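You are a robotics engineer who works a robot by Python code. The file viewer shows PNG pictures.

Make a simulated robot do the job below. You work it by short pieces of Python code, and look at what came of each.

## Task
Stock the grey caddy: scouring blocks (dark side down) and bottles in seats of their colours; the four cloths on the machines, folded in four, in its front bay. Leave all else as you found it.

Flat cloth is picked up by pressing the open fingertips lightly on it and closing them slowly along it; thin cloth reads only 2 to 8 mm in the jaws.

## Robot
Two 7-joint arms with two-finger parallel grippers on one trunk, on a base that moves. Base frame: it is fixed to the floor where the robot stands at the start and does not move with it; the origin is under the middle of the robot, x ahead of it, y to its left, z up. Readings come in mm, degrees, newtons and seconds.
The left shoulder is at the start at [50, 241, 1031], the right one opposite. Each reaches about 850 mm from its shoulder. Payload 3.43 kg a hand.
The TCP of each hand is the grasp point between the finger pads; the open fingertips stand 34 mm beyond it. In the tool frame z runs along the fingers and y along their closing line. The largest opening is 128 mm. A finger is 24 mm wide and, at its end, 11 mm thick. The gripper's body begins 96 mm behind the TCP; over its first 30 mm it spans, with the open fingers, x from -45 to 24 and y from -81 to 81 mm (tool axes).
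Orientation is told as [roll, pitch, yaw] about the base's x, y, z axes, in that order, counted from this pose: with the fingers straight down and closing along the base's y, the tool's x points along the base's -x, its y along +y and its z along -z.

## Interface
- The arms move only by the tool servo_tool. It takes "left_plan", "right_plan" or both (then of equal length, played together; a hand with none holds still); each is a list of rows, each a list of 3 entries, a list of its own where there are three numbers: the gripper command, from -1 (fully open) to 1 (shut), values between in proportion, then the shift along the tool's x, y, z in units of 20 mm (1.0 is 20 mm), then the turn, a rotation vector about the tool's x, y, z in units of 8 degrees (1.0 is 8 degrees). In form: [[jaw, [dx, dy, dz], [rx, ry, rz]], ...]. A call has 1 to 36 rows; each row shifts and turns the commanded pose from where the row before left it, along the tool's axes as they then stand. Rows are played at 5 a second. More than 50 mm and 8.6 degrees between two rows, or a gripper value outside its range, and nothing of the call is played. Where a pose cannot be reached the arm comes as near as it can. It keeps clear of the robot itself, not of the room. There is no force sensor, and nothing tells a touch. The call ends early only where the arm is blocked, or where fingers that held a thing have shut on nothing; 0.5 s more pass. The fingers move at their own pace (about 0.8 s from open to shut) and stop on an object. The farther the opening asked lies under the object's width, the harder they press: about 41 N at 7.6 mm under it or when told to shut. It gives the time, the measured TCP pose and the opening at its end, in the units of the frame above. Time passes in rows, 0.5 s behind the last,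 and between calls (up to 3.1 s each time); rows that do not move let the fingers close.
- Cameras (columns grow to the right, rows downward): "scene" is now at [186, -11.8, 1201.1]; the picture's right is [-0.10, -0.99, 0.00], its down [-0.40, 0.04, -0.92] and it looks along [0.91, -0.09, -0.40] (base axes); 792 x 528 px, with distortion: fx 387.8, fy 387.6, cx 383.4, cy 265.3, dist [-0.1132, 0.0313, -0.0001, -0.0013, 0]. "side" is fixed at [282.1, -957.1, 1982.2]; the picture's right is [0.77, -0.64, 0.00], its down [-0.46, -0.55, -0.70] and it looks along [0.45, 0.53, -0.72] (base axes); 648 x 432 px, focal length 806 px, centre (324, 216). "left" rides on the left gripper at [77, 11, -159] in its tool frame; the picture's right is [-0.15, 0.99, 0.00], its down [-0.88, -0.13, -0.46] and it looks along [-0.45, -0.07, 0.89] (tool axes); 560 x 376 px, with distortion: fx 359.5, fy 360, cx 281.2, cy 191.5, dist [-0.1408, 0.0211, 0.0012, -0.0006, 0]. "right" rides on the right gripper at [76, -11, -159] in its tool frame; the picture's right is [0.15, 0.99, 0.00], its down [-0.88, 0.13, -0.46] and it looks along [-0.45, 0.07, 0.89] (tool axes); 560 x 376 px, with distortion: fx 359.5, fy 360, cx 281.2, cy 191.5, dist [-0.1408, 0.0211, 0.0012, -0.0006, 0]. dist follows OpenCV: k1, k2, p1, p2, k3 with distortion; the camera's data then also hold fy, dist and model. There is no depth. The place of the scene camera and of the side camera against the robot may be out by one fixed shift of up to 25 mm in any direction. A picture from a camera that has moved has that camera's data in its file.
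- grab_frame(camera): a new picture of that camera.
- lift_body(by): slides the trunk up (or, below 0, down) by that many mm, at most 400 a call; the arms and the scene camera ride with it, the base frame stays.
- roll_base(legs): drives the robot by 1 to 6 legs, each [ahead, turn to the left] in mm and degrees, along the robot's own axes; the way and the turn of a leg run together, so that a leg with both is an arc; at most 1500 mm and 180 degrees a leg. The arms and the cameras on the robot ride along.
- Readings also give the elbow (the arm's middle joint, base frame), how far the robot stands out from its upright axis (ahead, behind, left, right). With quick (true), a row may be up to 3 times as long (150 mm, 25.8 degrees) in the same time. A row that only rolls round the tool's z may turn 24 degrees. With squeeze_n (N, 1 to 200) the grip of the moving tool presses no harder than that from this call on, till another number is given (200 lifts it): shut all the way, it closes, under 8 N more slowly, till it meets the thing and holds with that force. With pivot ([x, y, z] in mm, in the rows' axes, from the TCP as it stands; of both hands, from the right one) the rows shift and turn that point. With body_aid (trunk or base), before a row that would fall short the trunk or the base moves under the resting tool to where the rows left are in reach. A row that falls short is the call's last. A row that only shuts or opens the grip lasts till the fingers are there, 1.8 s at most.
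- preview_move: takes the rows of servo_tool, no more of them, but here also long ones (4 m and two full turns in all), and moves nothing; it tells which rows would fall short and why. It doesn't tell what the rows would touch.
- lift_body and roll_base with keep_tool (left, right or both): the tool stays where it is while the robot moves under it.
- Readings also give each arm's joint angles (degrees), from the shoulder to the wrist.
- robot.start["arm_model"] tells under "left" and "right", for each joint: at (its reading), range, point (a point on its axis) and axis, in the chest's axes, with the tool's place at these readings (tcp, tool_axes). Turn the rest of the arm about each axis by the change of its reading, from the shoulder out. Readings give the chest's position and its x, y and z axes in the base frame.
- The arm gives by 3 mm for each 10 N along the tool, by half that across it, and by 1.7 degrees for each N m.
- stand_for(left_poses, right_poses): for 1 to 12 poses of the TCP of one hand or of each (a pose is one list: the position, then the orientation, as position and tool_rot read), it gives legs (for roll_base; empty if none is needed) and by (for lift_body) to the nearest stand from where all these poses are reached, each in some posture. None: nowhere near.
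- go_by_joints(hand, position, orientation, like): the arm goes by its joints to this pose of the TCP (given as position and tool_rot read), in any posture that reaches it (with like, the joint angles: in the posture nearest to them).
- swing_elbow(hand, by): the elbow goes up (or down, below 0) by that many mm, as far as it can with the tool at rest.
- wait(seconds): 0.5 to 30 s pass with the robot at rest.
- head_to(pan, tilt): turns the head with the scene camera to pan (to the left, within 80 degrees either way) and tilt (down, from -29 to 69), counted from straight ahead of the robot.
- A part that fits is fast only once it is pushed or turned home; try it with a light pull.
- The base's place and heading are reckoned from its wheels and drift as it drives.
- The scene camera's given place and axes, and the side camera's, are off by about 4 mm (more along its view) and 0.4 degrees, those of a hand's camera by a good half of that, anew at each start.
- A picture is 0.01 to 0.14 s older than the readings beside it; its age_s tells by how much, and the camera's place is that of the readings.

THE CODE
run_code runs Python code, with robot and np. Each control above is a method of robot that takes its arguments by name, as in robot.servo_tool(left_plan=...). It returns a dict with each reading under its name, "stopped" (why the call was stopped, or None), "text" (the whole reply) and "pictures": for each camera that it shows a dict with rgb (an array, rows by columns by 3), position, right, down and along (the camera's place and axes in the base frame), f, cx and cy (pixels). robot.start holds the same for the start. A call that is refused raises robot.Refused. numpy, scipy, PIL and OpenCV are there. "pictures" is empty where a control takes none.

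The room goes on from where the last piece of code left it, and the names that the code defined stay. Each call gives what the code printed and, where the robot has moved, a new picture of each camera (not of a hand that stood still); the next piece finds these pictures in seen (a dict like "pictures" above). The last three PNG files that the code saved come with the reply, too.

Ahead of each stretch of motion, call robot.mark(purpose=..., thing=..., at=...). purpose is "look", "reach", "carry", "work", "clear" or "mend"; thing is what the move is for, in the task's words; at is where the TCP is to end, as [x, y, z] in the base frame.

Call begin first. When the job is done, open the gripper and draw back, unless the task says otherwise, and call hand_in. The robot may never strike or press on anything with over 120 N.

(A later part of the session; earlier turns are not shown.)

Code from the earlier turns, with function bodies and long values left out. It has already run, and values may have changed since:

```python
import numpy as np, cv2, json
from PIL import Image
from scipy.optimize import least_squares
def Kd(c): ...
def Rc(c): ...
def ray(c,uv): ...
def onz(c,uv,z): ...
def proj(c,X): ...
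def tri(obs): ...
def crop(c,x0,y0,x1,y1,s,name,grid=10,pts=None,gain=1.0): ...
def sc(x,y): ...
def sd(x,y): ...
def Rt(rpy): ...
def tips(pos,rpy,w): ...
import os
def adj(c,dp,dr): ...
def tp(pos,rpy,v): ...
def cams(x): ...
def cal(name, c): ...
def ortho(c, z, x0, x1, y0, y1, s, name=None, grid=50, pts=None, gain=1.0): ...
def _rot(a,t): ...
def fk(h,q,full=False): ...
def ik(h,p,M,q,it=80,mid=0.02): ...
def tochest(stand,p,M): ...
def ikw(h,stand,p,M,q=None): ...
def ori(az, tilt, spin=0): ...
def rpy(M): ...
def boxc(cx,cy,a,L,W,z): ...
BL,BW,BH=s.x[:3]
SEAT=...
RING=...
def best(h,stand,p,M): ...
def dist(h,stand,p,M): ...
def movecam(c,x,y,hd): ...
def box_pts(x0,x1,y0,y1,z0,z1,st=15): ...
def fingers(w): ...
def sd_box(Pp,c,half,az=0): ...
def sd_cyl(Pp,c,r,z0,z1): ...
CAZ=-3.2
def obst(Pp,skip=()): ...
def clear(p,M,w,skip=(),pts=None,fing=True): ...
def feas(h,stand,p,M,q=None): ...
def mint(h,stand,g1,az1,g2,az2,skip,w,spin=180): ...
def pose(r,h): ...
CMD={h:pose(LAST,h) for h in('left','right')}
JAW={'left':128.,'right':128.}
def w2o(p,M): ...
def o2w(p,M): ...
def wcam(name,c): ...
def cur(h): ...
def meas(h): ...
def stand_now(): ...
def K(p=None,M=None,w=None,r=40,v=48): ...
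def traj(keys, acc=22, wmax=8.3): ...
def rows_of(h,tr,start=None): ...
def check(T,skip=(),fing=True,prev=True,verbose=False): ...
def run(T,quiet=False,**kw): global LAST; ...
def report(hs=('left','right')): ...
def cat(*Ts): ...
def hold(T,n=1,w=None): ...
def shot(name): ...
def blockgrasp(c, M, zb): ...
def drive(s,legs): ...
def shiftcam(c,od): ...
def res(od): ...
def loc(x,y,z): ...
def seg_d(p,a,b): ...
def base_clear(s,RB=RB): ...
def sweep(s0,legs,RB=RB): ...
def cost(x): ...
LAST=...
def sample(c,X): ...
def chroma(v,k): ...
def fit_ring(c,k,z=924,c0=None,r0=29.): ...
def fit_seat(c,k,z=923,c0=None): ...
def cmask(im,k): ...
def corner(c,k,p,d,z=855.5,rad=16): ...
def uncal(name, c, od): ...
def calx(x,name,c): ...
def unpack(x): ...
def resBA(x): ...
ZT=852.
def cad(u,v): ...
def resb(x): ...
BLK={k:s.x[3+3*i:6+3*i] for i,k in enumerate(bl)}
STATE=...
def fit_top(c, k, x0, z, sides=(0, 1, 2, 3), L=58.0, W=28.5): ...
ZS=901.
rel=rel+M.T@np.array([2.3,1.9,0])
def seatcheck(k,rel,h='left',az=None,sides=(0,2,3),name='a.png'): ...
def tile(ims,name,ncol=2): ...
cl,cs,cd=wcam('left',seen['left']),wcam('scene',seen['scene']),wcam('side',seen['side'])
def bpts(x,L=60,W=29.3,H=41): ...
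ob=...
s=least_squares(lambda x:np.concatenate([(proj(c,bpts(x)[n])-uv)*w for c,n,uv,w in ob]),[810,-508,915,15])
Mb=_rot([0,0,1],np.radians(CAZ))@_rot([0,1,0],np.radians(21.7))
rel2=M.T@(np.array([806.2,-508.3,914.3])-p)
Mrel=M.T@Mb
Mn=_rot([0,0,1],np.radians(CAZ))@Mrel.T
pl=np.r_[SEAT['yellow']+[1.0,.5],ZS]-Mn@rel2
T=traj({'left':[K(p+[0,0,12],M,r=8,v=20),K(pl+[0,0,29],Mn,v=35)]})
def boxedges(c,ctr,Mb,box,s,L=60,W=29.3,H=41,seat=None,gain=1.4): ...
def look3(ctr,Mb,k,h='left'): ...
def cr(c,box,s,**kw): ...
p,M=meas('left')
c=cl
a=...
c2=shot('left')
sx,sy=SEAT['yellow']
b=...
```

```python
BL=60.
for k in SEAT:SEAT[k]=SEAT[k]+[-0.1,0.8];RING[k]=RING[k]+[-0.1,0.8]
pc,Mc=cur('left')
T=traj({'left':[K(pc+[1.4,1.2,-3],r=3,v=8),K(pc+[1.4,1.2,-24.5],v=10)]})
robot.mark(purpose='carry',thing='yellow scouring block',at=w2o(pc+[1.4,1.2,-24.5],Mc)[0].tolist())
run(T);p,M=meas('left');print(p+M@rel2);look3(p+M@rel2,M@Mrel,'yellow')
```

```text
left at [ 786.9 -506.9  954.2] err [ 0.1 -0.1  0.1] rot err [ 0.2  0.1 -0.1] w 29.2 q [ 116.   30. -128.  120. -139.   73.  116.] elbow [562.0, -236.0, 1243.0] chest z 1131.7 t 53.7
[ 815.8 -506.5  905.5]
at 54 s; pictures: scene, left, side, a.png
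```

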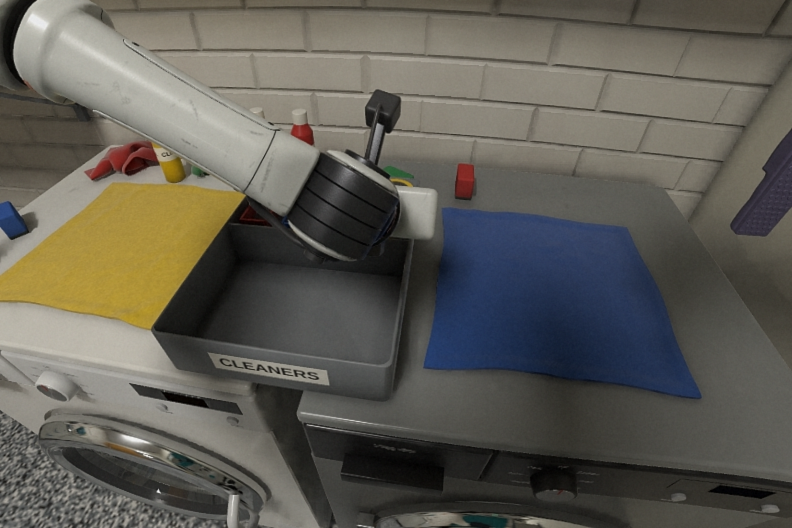

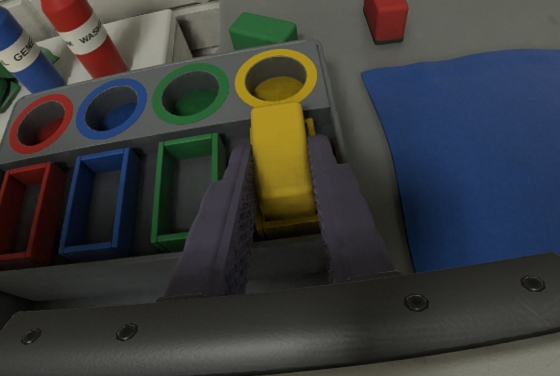

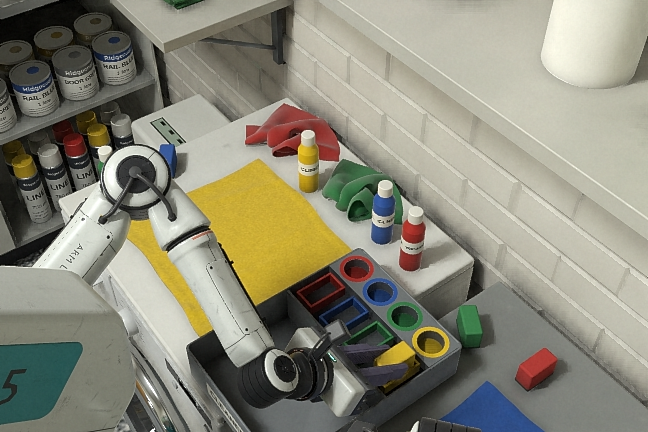

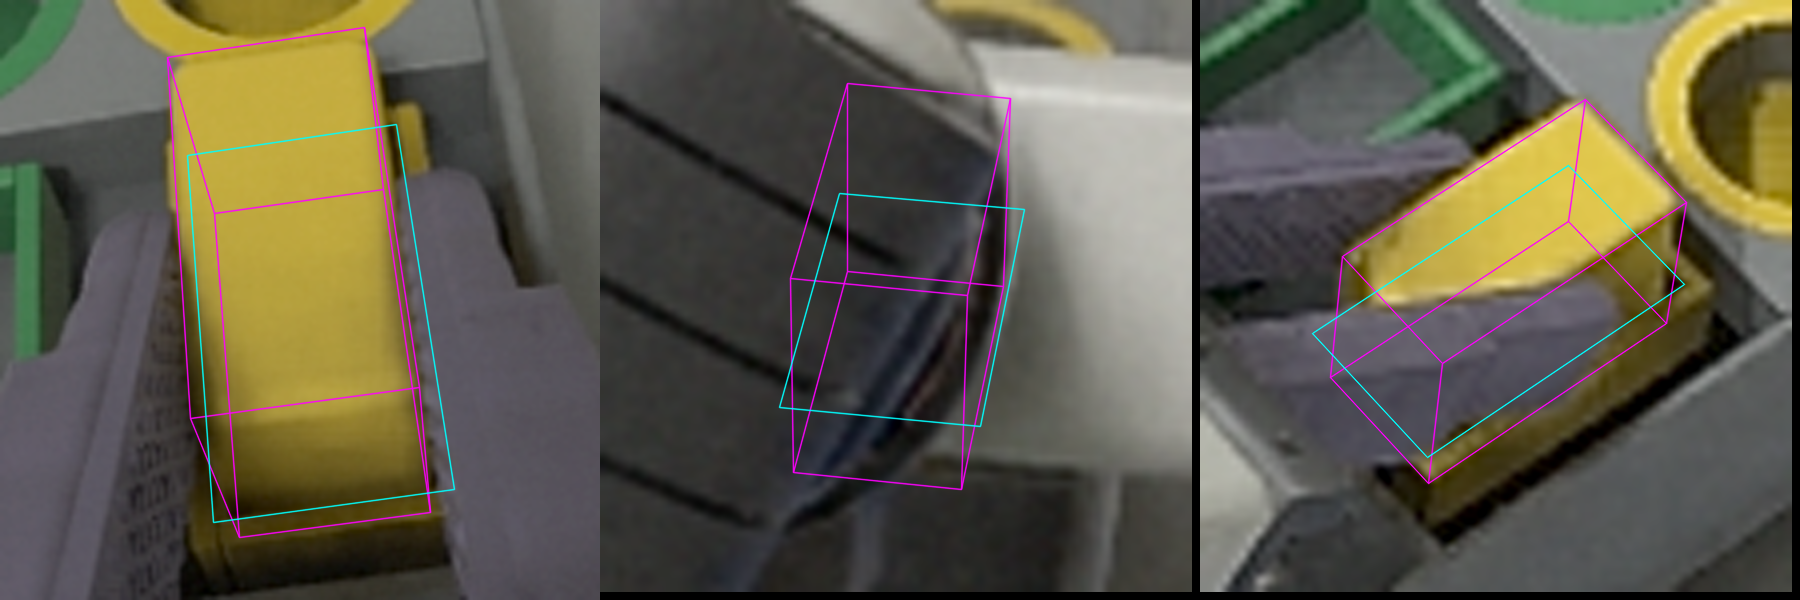

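```python
YO={'left':-2.0,'right':0.}
def blockgrasp(c,M,zb,h='left',low=25.5,fwd=3):
    t=np.arccos(-M[2,2]);tip=np.r_[c[:2],zb+low+12*np.sin(t)];tip[:2]+=M[:2,2]*fwd
    return tip-34*M[:,2]-M[:,1]*YO[h]
def letgo(h,w,n=2):
    p,M=cur(h);return {h:[(p,M,w)]*n}
pc,Mc=cur('left')
Mg=ori(BLK['green'][2]-90,28,180);gg=blockgrasp(BLK['green'],Mg,ZT,fwd=6);hov=gg+[0,0,48]-10*Mg[:,2]
STATE['blk']['yellow']=np.r_[SEAT['yellow'],902,CAZ]
T0=letgo('left',44,1);JAW['left']=44
T=traj({'left':[K(pc+[-4,0,45],w=46,r=30),K([900,-495,1030],ori(-20,40,180),w=70,r=80),K(hov,Mg,w=76)]})
check(T,skip=('blkyellow',));check(T,prev=False)
robot.mark(purpose='clear',thing='yellow scouring block',at=w2o(pc+[-4,0,45],Mc)[0].tolist())
run(T0,quiet=True)
robot.mark(purpose='reach',thing='green scouring block',at=w2o(gg,Mg)[0].tolist())
run(T)
c=shot('left');x,L,W=fit_top(c,'green',BLK['green'],ZT+BH-2,L=60,W=29);print(BLK['green'],x,L,W)
bx,by=x[:2]
ortho(c,ZT+BH-2,bx-60,bx+60,by-60,by+60,5,'a.png',grid=10,pts=boxc(*BLK['green'],60,29,0),gain=1.4);print(c['position'])
```

```text
left 9 rows; clearance (13.0, 'caddyback', 0) ik err 0.0 q end [ 98.  21. -99.  39. -78.  64.  -5.] min elbow 39
every row is in reach
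left 9 rows; clearance (6.9, 'blkyellow', 0) ik err 0.0 q end [ 98.  21. -99.  39. -78.  64.  -5.] min elbow 39
left at [ 974.3 -501.7  970.3] err [-0.6 -0.9  0.3] rot err [-0.1  0.2 -0.1] w 74.2 q [ 100.   20. -108.   38.  -70.   61.   -6.] elbow [588.0, -299.0, 1179.0] chest z 1131.6 t 56.8
[ 990.4 -509.8   53.6] [ 990.2 -509.1   53.6] 60.71572177852048 31.765019266039918
[ 963.1 -504.6 1145.3]
at 57 s; pictures: scene, left, side, a.png
```

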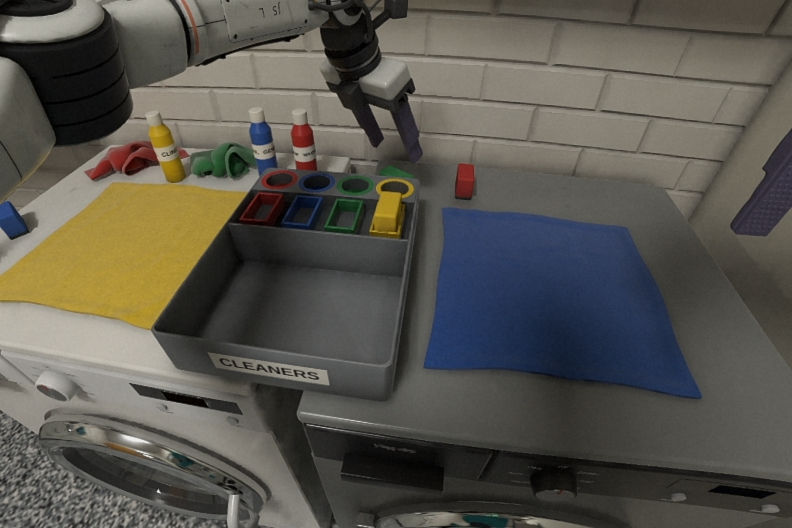

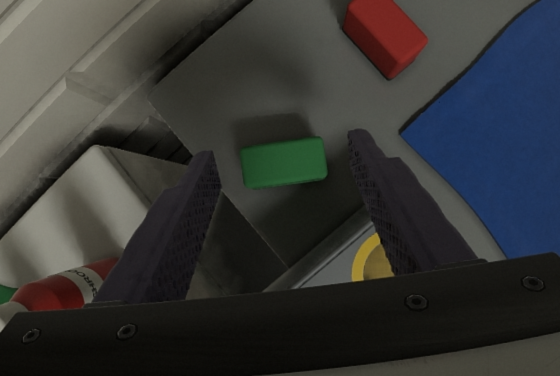

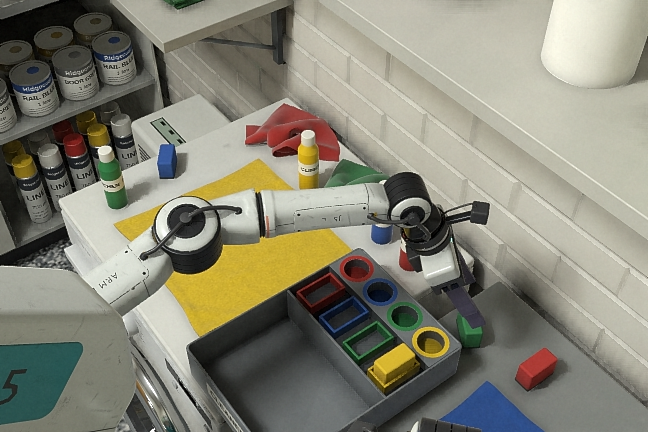

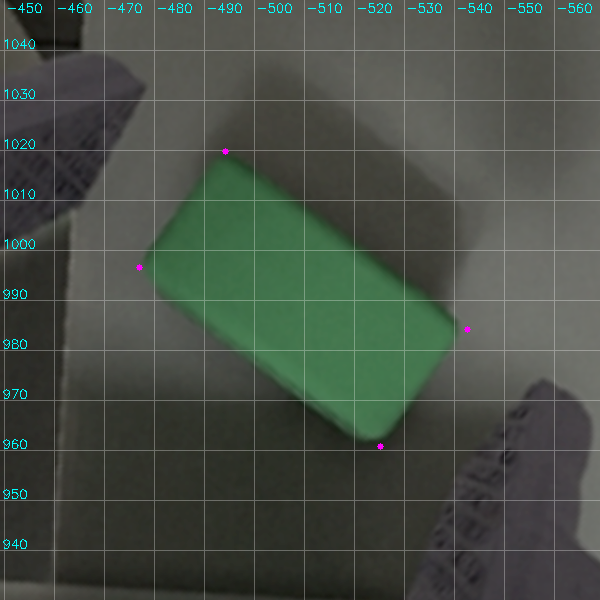

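```python
def grab_block(k,c,M,g,w,h='left'):
    T=traj({h:[K(g+[0,0,16]-3*M[:,2],M,w=w,r=15,v=40),K(g,M,w=w,v=16)]});T=cat(T,hold(T,1,0))
    run(T,squeeze_n=12)
    p,Mm=meas(h);rel=Mm.T@(np.r_[c[:2],ZT]-p);rel[1]=YO[h];STATE['blk'].pop(k,None);return rel
BLK['green']=np.array([990.6,-509.5,53.6]);gg=blockgrasp(BLK['green'],Mg,ZT,fwd=6)
rel=grab_block('green',BLK['green'],Mg,gg,72);print(rel)
ZS=902.
if 54<LAST['left_gripper_width']<64:
    Ms=ori(CAZ-90,28,180);pl=np.r_[SEAT['green'],ZS]-Ms@rel
    T=traj({'left':[K(gg+[0,0,105],r=45),K(pl+[35,-5,72],ori(-83,28,180),r=45),K(pl+[0,0,48],Ms,r=15,v=35),K(pl+[0,0,28],Ms,v=20)]})
    check(T,prev=False);print([round((p+M@rel)[2]) for p,M,w in T['left']],[round((p+M@rel)[0]) for p,M,w in T['left']])
    robot.mark(purpose='carry',thing='green scouring block',at=w2o(pl,Ms)[0].tolist())
    run(T)
    p,M=meas('left');Mrel=Ms.T@_rot([0,0,1],np.radians(CAZ));bc=p+M@rel;print(bc,SEAT['green']);look3(bc,M@Mrel,'green')
    c=shot('left');print(fit_top(c,'green',np.r_[bc[:2],CAZ],bc[2]+BH-2,L=60,W=29),c['position'])
    for kk in ('green','yellow'):print(kk,fit_ring(c,kk)[0]-RING[kk],fit_ring(c,kk)[1:])
```

```text
left at [ 978.5 -503.7  913.2] err [-0.3 -0.4  0. ] rot err [-0.1  0.1 -0. ] w 59.5 q [  94.   20. -108.   37.  -71.   56.   -7.] elbow [591.0, -304.0, 1149.0] chest z 1131.6 t 59.1
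[-17.1  -2.   60.2]
left 12 rows; clearance (30.2, 'caddyback', 0) ik err 0.0 q end [ 98.  49. -90.  73. -64.  81. -55.] min elbow 35
[866, 899, 940, 960, 963, 965, 968, 971, 970, 961, 944, 930] [991, 991, 987, 968, 946, 923, 901, 878, 855, 833, 818, 817]
left at [ 815.  -431.6  991.2] err [-0.5  0.3  0. ] rot err [ 0.2  0.1 -0.1] w 59.2 q [103.  49. -98.  73. -60.  78. -56.] elbow [546.0, -152.0, 1175.0] chest z 1129.9 t 61.9
[ 816.2 -444.6  930. ] [ 816.8 -445.2]
(array([ 815.1, -442.5,   -3.7]), np.float64(58.69313875877281), np.float64(34.235390985044134)) [ 805.3 -423.6 1166.1]
green [ 1.5 -1.5] (np.float64(29.099270325510368), np.float64(0.4666666666666667), np.float64(0.05806062995489321))
yellow [ 1.4 -1.8] (np.float64(29.167940970624528), np.float64(1.0), np.float64(0.03810174606082192))
at 62 s; pictures: scene, left, side, a.png
```

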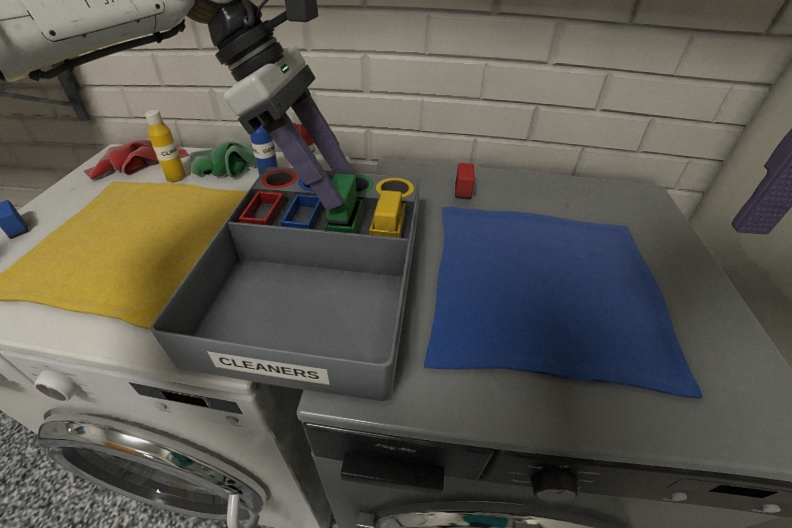

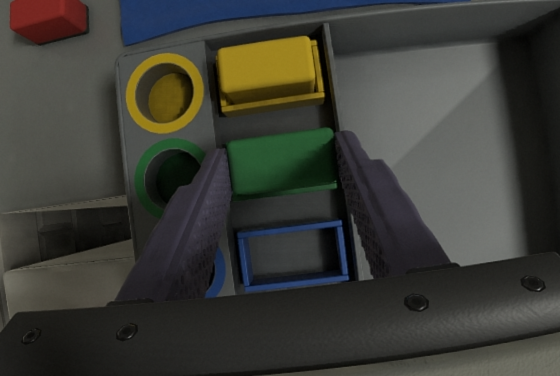

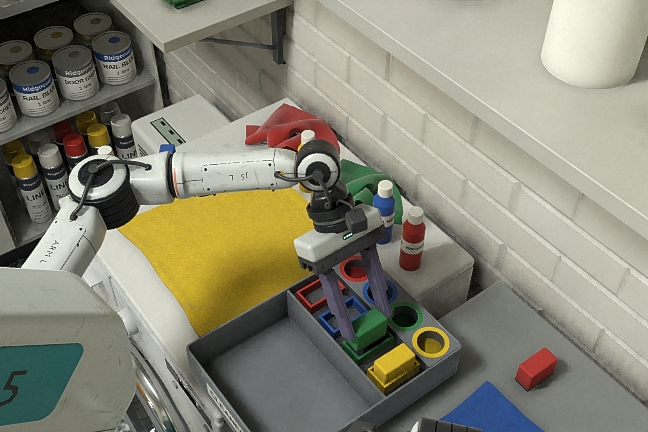

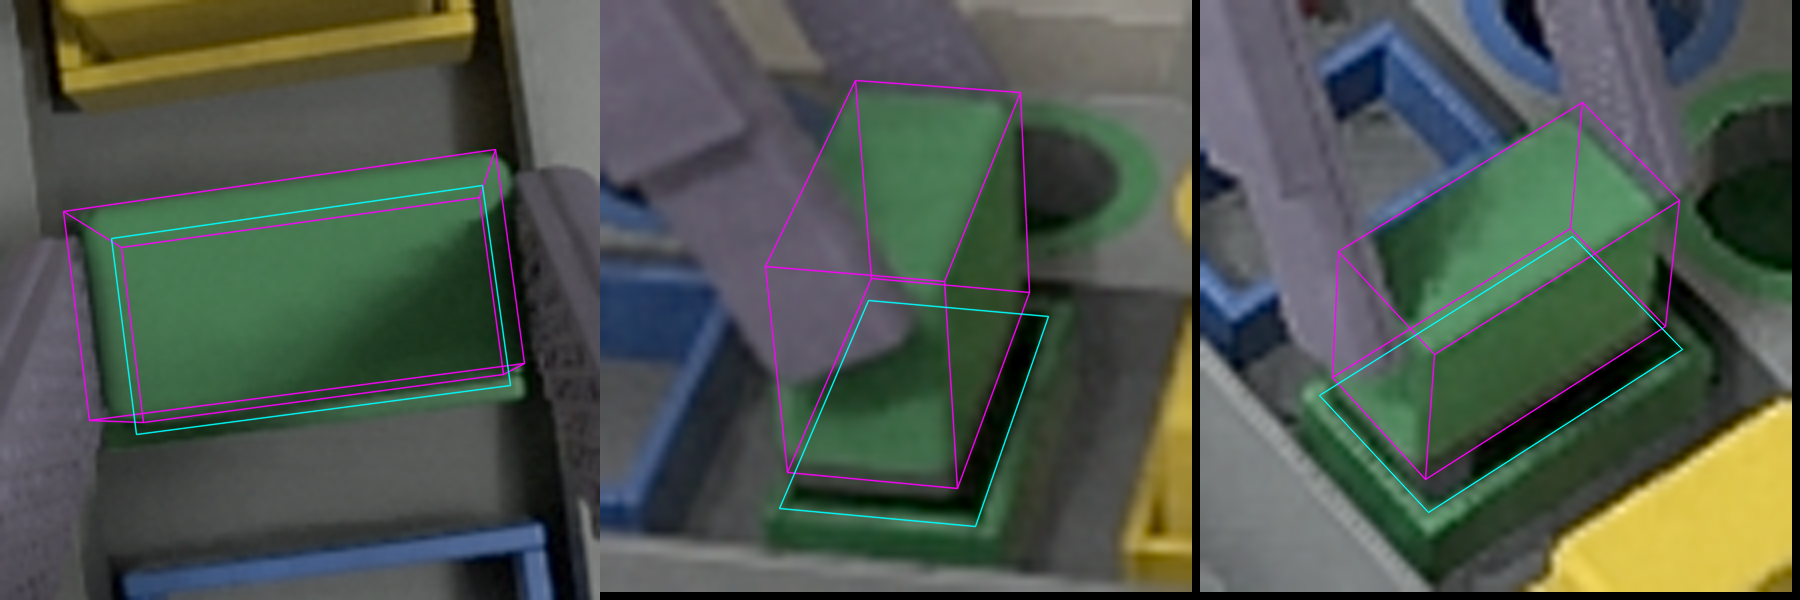

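```python
YO['left']=-1.0
def seat_down(h,d,dz,v=10):
    pc,Mc=cur(h);d=np.r_[d,0]
    T=traj({h:[K(pc+d+[0,0,-1],r=1.5,v=8),K(pc+d+[0,0,-dz],v=v)]});run(T)
    p,M=meas(h);e=p-cur(h)[0];return abs(e[2])<1.5
ok=seat_down('left',[3.1,-1.9],27.5);print(ok)
p,M=meas('left');bc=p+M@rel;look3(bc+[-1.5,0,0],M@Mrel,'green')
```

```text
left at [ 818.7 -434.1  967.3] err [ 0.  -0.2  3.6] rot err [-0.1  0.1  0. ] w 59.2 q [100.  48. -98.  72. -60.  76. -58.] elbow [549.0, -154.0, 1165.0] chest z 1130.0 t 63.0
False
at 63 s; pictures: scene, left, side, a.png
```

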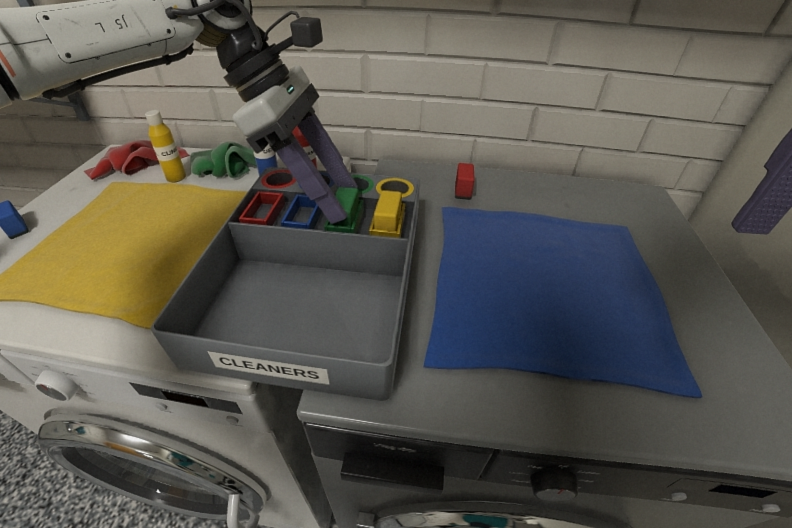

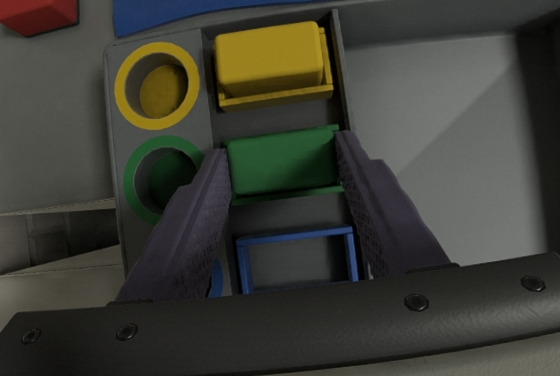

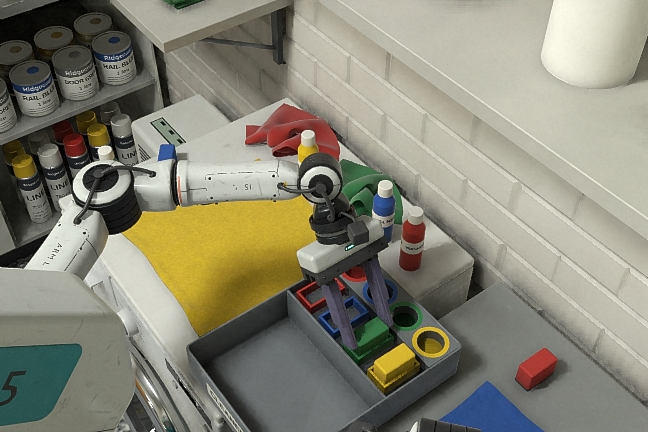

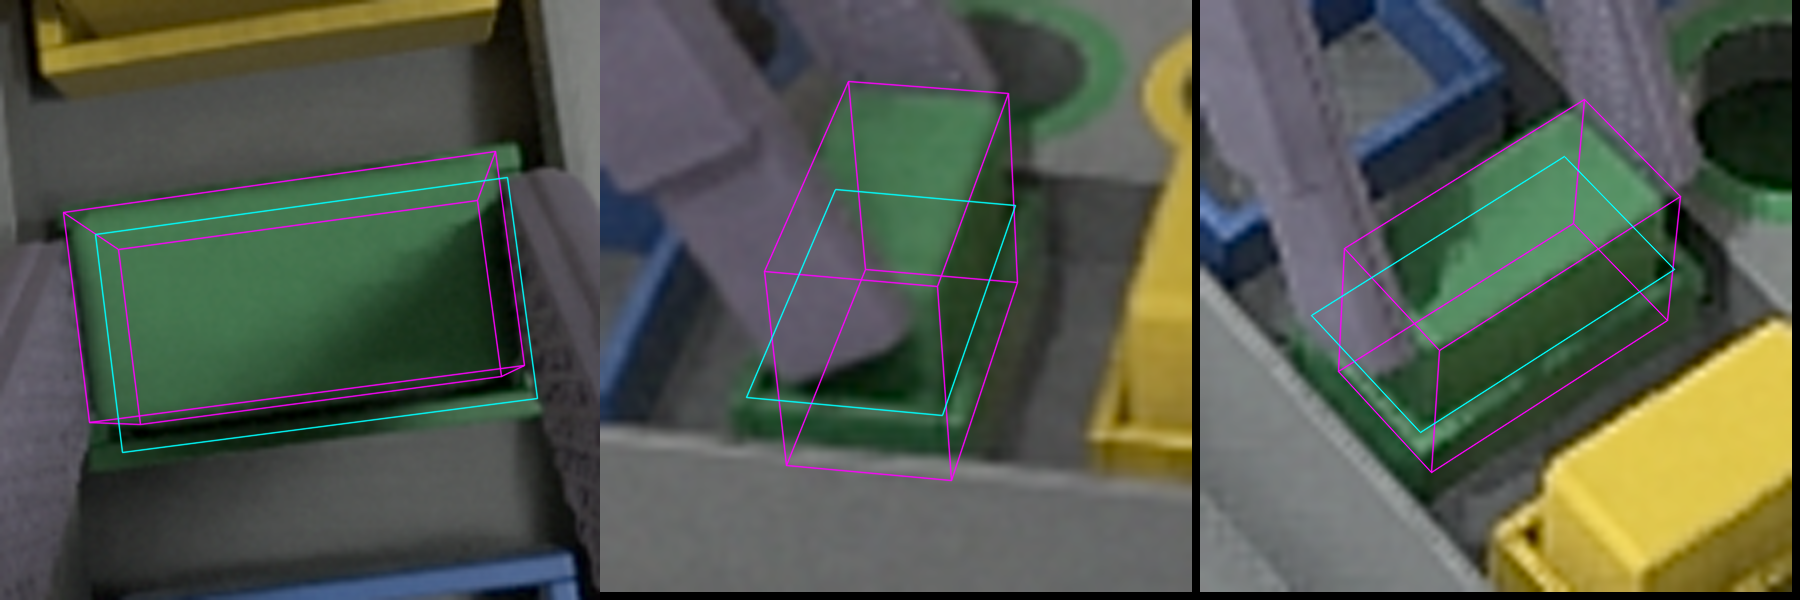

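```python
ZS=906.
STATE['blk']['yellow'][2]=ZS;STATE['blk']['green']=np.r_[SEAT['green'],ZS,CAZ]
pc,Mc=cur('left')
T0={'left':[(pc+[0,0,3.5],Mc,74)]*2}
robot.mark(purpose='clear',thing='green scouring block',at=w2o(pc+[0,0,50],Mc)[0].tolist())
run(T0,quiet=True)
Mr=ori(BLK['red'][2]-1,47,180);gr=blockgrasp(BLK['red'],Mr,ZT,low=24,fwd=1);hov=gr+[0,0,38]-22*Mr[:,2]
T=traj({'left':[K(pc+[0,4,52],r=30),K([880,-560,1005],ori(-42,36,180),w=66,r=120),K(hov,Mr,w=56)]})
check(T);print(clear(gr,Mr,50,('blkred',)))
robot.mark(purpose='reach',thing='red scouring block',at=w2o(gr,Mr)[0].tolist())
run(T)
c=shot('left');x,L,W=fit_top(c,'red',BLK['red'],ZT+BH-2,L=60,W=29,sides=(0,2,3));print(BLK['red'],x,L,W,c['position'])
def look1(ctr,az,h='left',hw=75,s=5,k=None):
    c=shot(h);u=proj(c,np.array(ctr)+[0,0,15]).astype(int);u=np.clip(u,hw,np.array([560,376])-hw)
    Image.fromarray(boxedges(c,ctr,_rot([0,0,1],np.radians(az)),(u[0]-hw,u[1]-hw,u[0]+hw,u[1]+hw),s,seat=k)).save('a.png')
look1(np.r_[BLK['red'][:2],ZT],BLK['red'][2])
```

```text
left 14 rows; clearance (5.9, 'blkgreen', 0) ik err 0.0 q end [  96.    4. -106.   47. -117.   56.   66.] min elbow 47
every row is in reach
(np.float64(16.5), 'caddyback')
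left at [ 971.1 -633.3  962. ] err [ 0.1 -0.3  1. ] rot err [-0.1  0.2 -0.1] w 55.0 q [ 101.    2. -120.   46. -105.   51.   68.] elbow [575.0, -395.0, 1181.0] chest z 1130.8 t 67.2
[1011.2 -635.6   -4.1] [1010.5 -635.    -3.8] 60.433507639186416 30.138667337447647 [ 907.5 -636.3 1125.4]
at 67 s; pictures: scene, left, side, a.png
```

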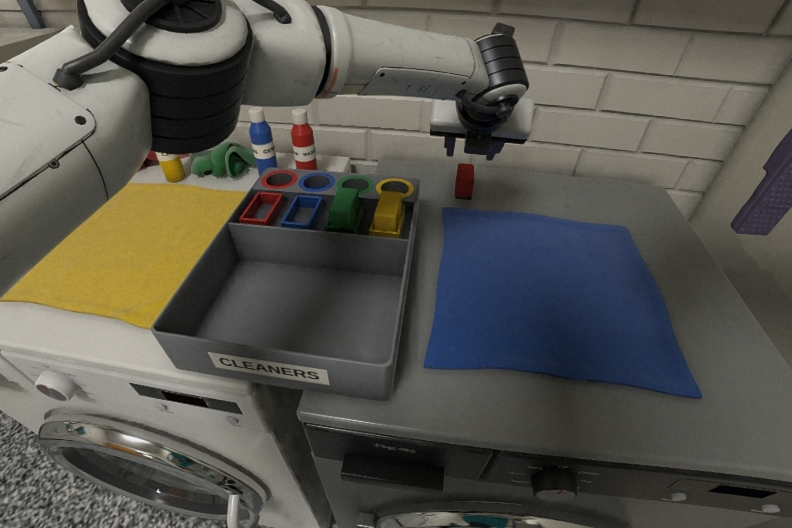

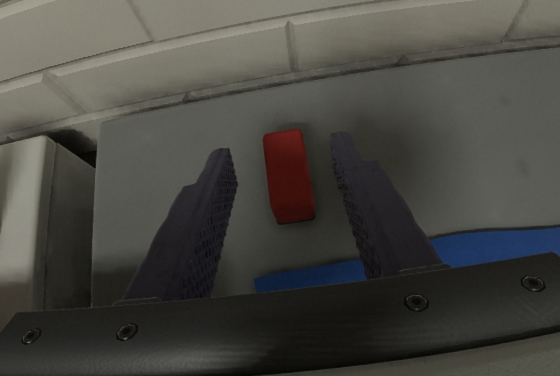

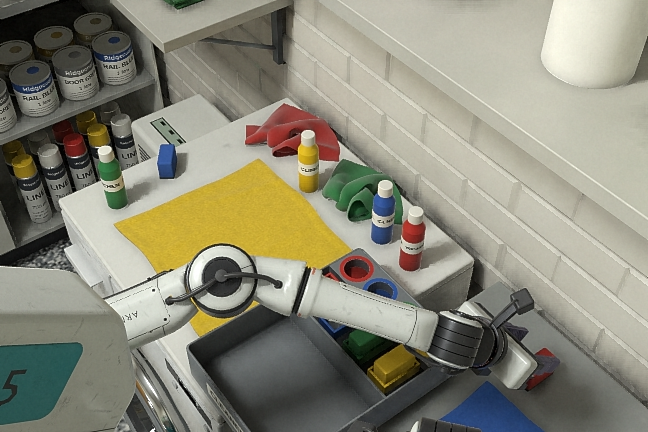

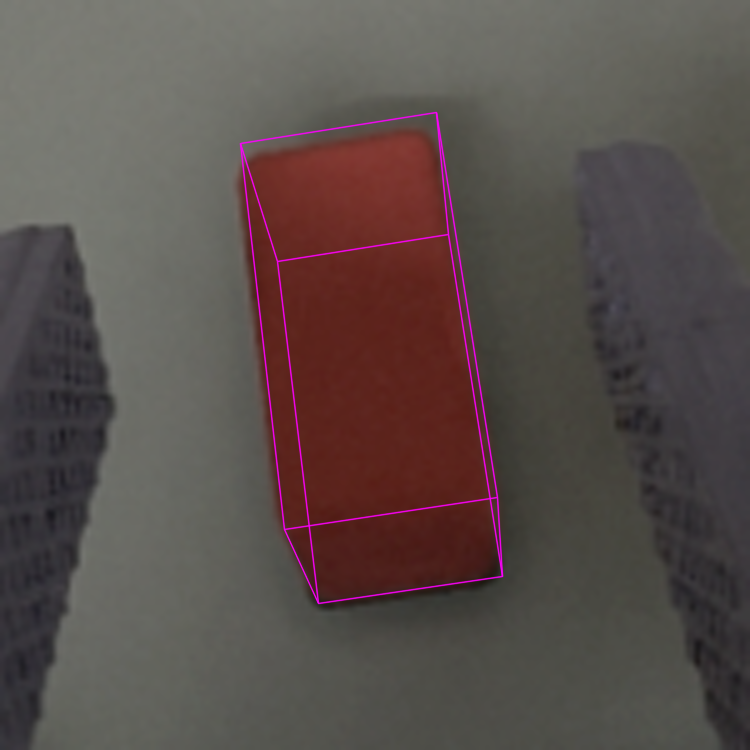

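```python
BLK['red']=np.array([1010.4,-635.1,-3.9]);gr=blockgrasp(BLK['red'],Mr,ZT,low=24,fwd=1)
rel=grab_block('red',BLK['red'],Mr,gr,48);print(rel)
def hover_report(k,rel,Mrel,rings,sides=(0,2,3)):
    p,M=meas('left');bc=p+M@rel;print('model',bc,'seat',SEAT[k]);look3(bc,M@Mrel,k)
    c=shot('left');print('fit',fit_top(c,k,np.r_[bc[:2],CAZ],bc[2]+BH-2,L=60,W=29,sides=sides),c['position'])
    for kk in rings:a=fit_ring(c,kk);print(kk,a[0]-RING[kk],'r %.1f ok %.2f res %.2f'%a[1:])
if 24<LAST['left_gripper_width']<33:
    Ms=ori(CAZ,47,180);pl=np.r_[SEAT['red'],ZS]-Ms@rel;Mrel=Ms.T@_rot([0,0,1],np.radians(CAZ))
    T=traj({'left':[K(gr+[-12,0,122],r=60),K(pl+[15,-25,72],Ms,r=50),K(pl+[0,0,40],Ms,r=12,v=35),K(pl+[0,0,24],Ms,v=20)]})
    check(T,prev=False);print([(p+M@rel).round().tolist() for p,M,w in T['left']])
    robot.mark(purpose='carry',thing='red scouring block',at=w2o(pl,Ms)[0].tolist())
    run(T);hover_report('red',rel,Mrel,('blue','green'))
```

```text
left at [ 985.9 -634.   908. ] err [-0.4 -0.   0. ] rot err [ 0.1 -0.   0. ] w 29.2 q [  93.   -2. -121.   36. -106.   46.   66.] elbow [572.0, -415.0, 1138.0] chest z 1130.8 t 70.0
[-24.3  -1.   56.1]
left 13 rows; clearance (30.0, 'caddyback', 12) ik err 0.0 q end [ 108.   75. -107.  125. -130.   68.   71.] min elbow 38
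[[1009.0, -635.0, 866.0], [1006.0, -635.0, 900.0], [1000.0, -631.0, 942.0], [983.0, -607.0, 970.0], [962.0, -570.0, 975.0], [940.0, -529.0, 975.0], [918.0, -489.0, 976.0], [896.0, -448.0, 977.0], [873.0, -408.0, 977.0], [852.0, -370.0, 977.0], [834.0, -337.0, 966.0], [825.0, -322.0, 944.0], [824.0, -321.0, 930.0]]
left at [ 798.7 -321.3  986.3] err [-0.6 -0.7  0.3] rot err [-0.2 -0.1 -0.1] w 29.2 q [ 122.   73. -123.  126. -129.   64.   74.] elbow [449.0, -51.0, 1178.0] chest z 1130.9 t 73.0
model [ 823.3 -322.   930.3] seat [ 823.9 -321. ]
fit (array([ 824.2, -321.2,   -3.9]), np.float64(57.52909656733689), np.float64(30.05037516733337)) [ 734.5 -326.3 1149.3]
blue [-0.4 -1.8] r 29.1 ok 1.00 res 0.05
green [-0.4 -2. ] r 29.0 ok 1.00 res 0.03
at 73 s; pictures: scene, left, side, a.png
```

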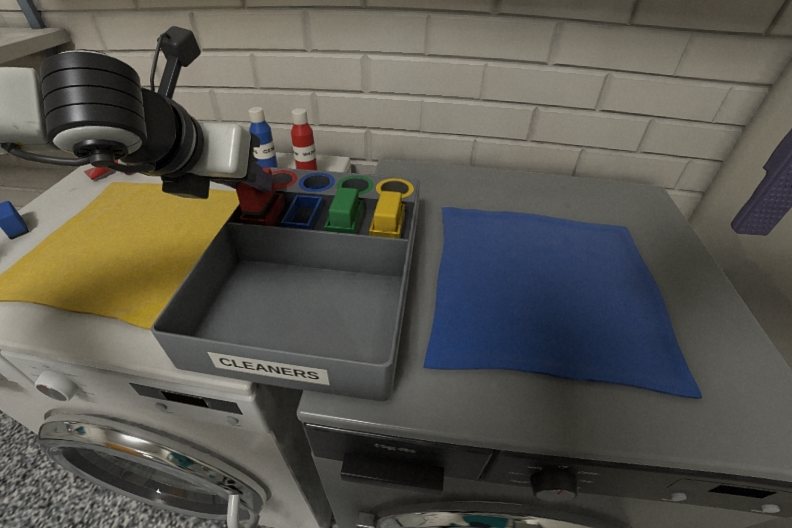

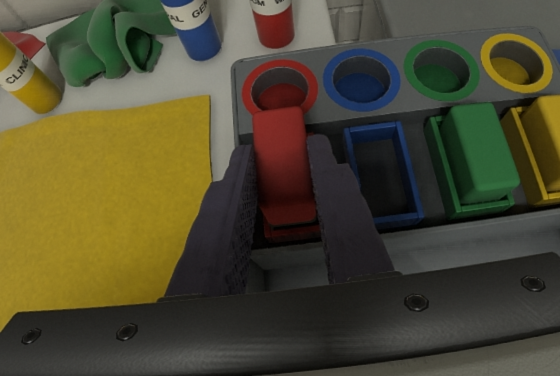

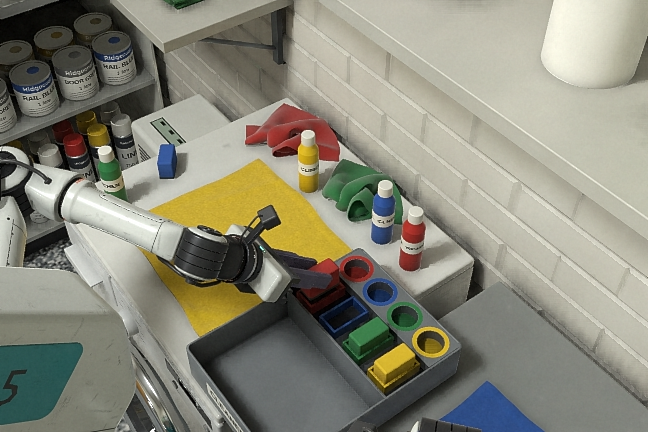

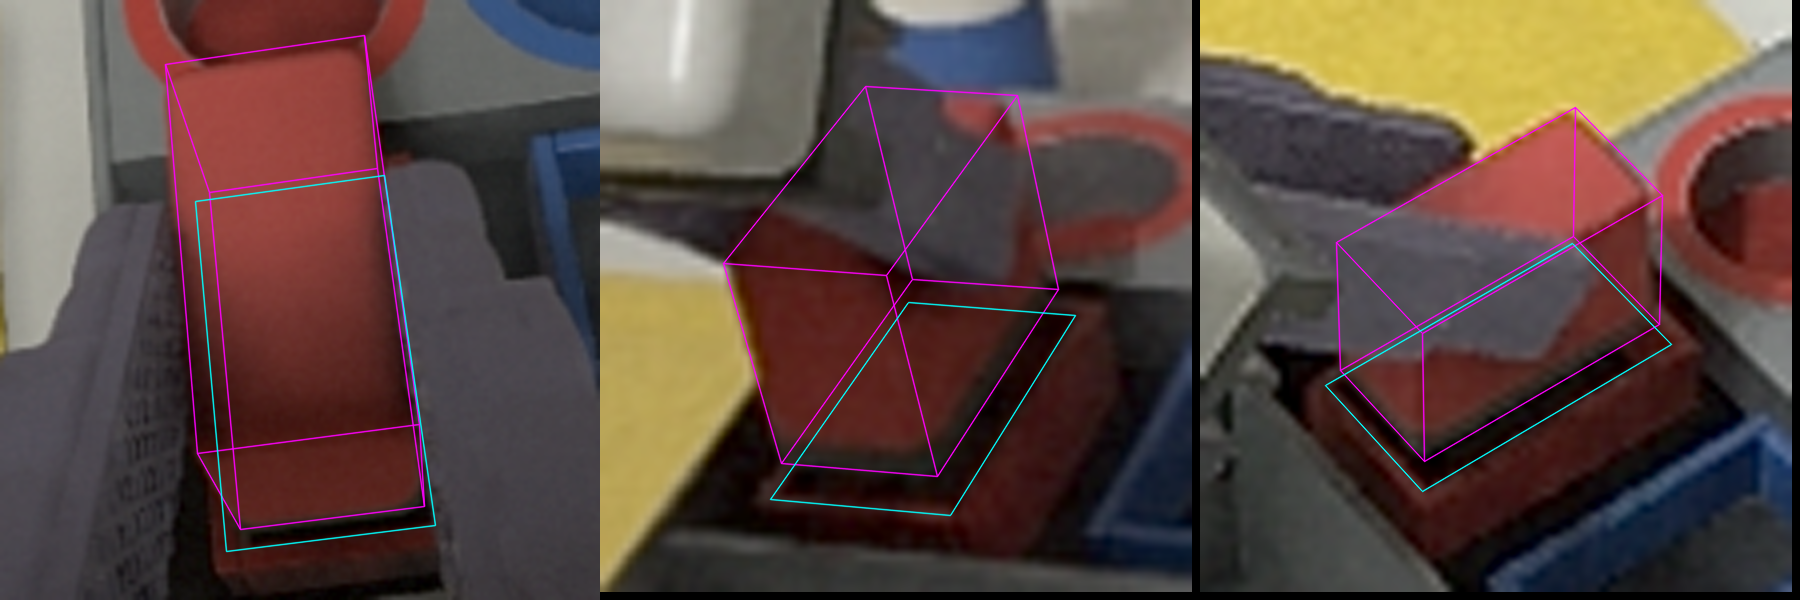

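```python
ok=seat_down('left',[1.6,-1.0],23.5);print(ok)
p,M=meas('left');bc=p+M@rel;look3(bc+[-1,0,0],M@Mrel,'red')
st_=stand_now();q=np.array(LAST['left_joint angles']);sh=np.array(st_[:2])+_rot([0,0,1],np.radians(st_[2]))[:2,:2]@[50,241]
STATE['blk']['red']=np.r_[SEAT['red'],ZS,CAZ]
for t in(18,22,26,30):
  for da in(0,8):
    M=ori(BLK['blue'][2]+da,t,180);g=blockgrasp(BLK['blue'],M,ZT,low=24,fwd=1);f,qq,pts=feas('left',st_,g,M,q)
    print('blue',t,da,f,round(dist('left',st_,g,M)),clear(g,M,50,('blkblue',),pts),clear(g,M,50,('blkblue','botgreen'),pts),qq.round())
```

```text
left at [ 801.1 -321.5  962.2] err [ 0.2  0.1 -0.3] rot err [-0.1 -0.1 -0.2] w 29.2 q [ 119.   73. -124.  125. -133.   62.   77.] elbow [454.0, -53.0, 1172.0] chest z 1130.9 t 74.0
True
blue 18 0 False 614 (np.float64(2.4), 'botgreen') (np.float64(24.0), 'table') [ 91.  60. -92.   8. -94.  73.  15.]
blue 18 8 False 617 (np.float64(7.7), 'botgreen') (np.float64(24.0), 'table') [ 91.  55. -99.   4. -88.  73.  20.]
blue 22 0 True 597 (np.float64(-2.8), 'botgreen') (np.float64(24.0), 'table') [ 102.   71. -115.   33.  -87.   66.   29.]
blue 22 8 True 601 (np.float64(7.5), 'botgreen') (np.float64(24.0), 'table') [ 100.   68. -115.   29.  -88.   68.   37.]
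blue 26 0 True 580 (np.float64(-3.8), 'botgreen') (np.float64(24.0), 'table') [ 105.   76. -115.   44.  -95.   64.   37.]
blue 26 8 True 585 (np.float64(7.8), 'botgreen') (np.float64(24.0), 'table') [ 103.   73. -115.   42.  -97.   66.   46.]
blue 30 0 True 564 (np.float64(-4.9), 'botgreen') (np.float64(24.0), 'table') [ 106.   80. -115.   53. -103.   61.   44.]
blue 30 8 True 569 (np.float64(7.1), 'botgreen') (np.float64(24.0), 'table') [ 105.   77. -115.   50. -104.   64.   53.]
at 74 s; pictures: scene, left, side, a.png
```

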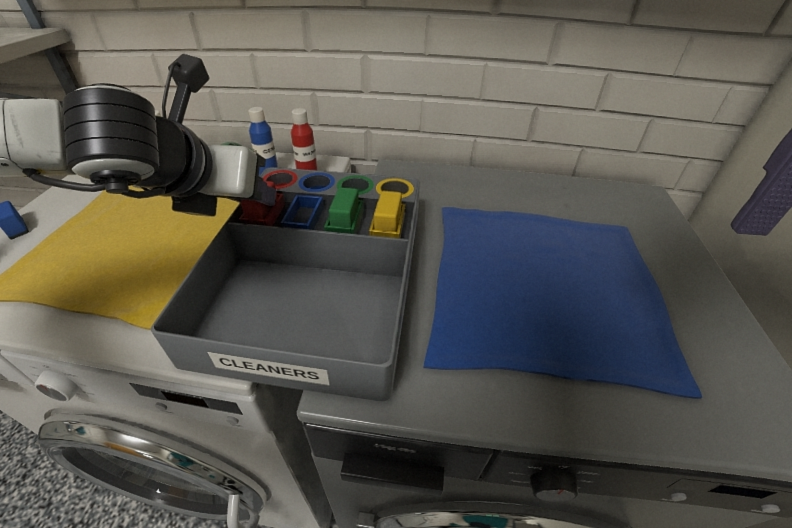

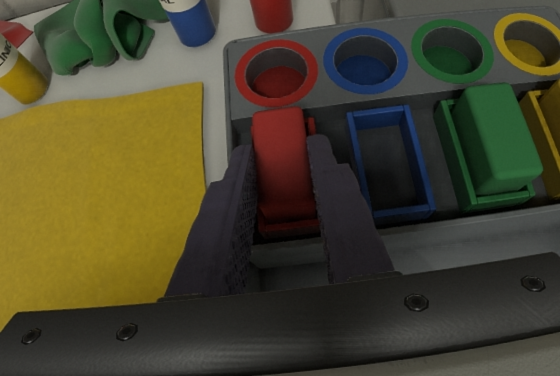

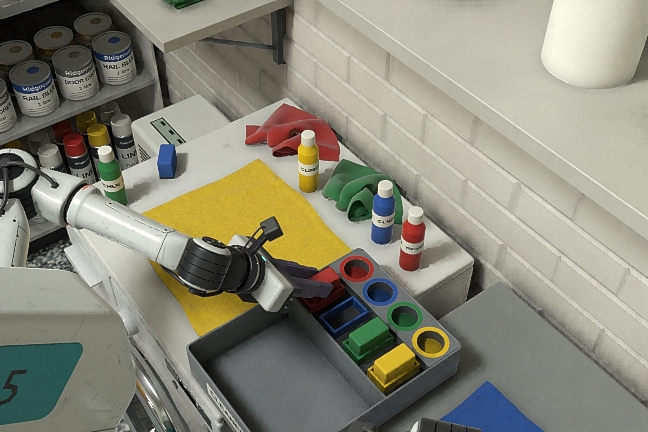

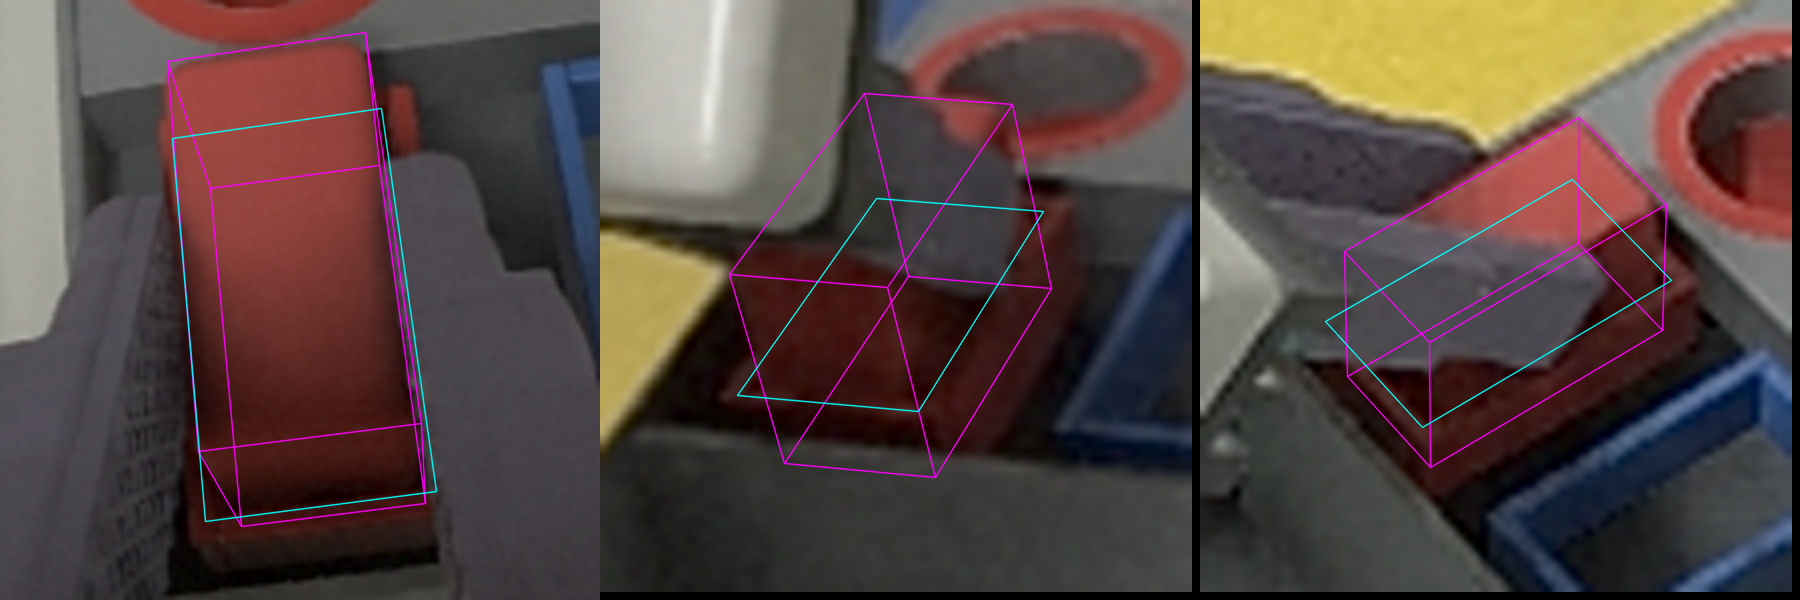

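```python
BODY=np.vstack([box_pts(-25,25,-81,81,-126,-96,12),box_pts(-46,0,-28,28,-150,-96,12),box_pts(-33,33,-85,85,-170,-126,12),box_pts(35,100,-30,30,-195,-140),box_pts(-45,45,-45,45,-280,-170,22)])
Mbl=ori(BLK['blue'][2]+5,24,180);gb=blockgrasp(BLK['blue'],Mbl,ZT,low=24,fwd=1);hov=gb+[0,0,45]-8*Mbl[:,2]
print(clear(gb,Mbl,52,('blkblue','table')),dist('left',st_,gb,Mbl))
pc,Mc=cur('left')
robot.mark(purpose='clear',thing='red scouring block',at=w2o(pc+[0,0,50],Mc)[0].tolist())
run(letgo('left',44,1),quiet=True)
T=traj({'left':[K(pc+[-4,2,50],w=46,r=30),K([830,-80,1015],ori(22,35,180),w=56,r=200),K(hov+[-3,-25,25],Mbl,w=60,r=25),K(hov,Mbl,w=60,v=35)]})
check(T,skip=('blkred',))
robot.mark(purpose='reach',thing='blue scouring block',at=w2o(gb,Mbl)[0].tolist())
run(T)
c=shot('left');x,L,W=fit_top(c,'blue',BLK['blue'],ZT+BH-2,L=60,W=29);print(BLK['blue'],x,L,W,c['position'])
look1(np.r_[BLK['blue'][:2],ZT],BLK['blue'][2])
```

```text
(np.float64(5.8), 'botgreen') 590.638047901499
left 14 rows; clearance (20.2, 'caddyback', 0) ik err 0.0 q end [ 101.   73.  -96.   38. -106.   76.   37.] min elbow 38
every row is in reach
left at [816.6 145.9 964.6] err [ 0.4 -0.2  0.4] rot err [-0.2 -0.1 -0.1] w 60.0 q [ 113.   72. -118.   38.  -95.   73.   38.] elbow [462.0, -58.0, 1167.0] chest z 1130.9 t 78.2
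[824.6 160.5  51.6] [825.9 158.5  51.2] 59.92714460935081 29.796245167410667 [ 828.1  146.5 1139.7]
at 78 s; pictures: scene, left, side, a.png
```

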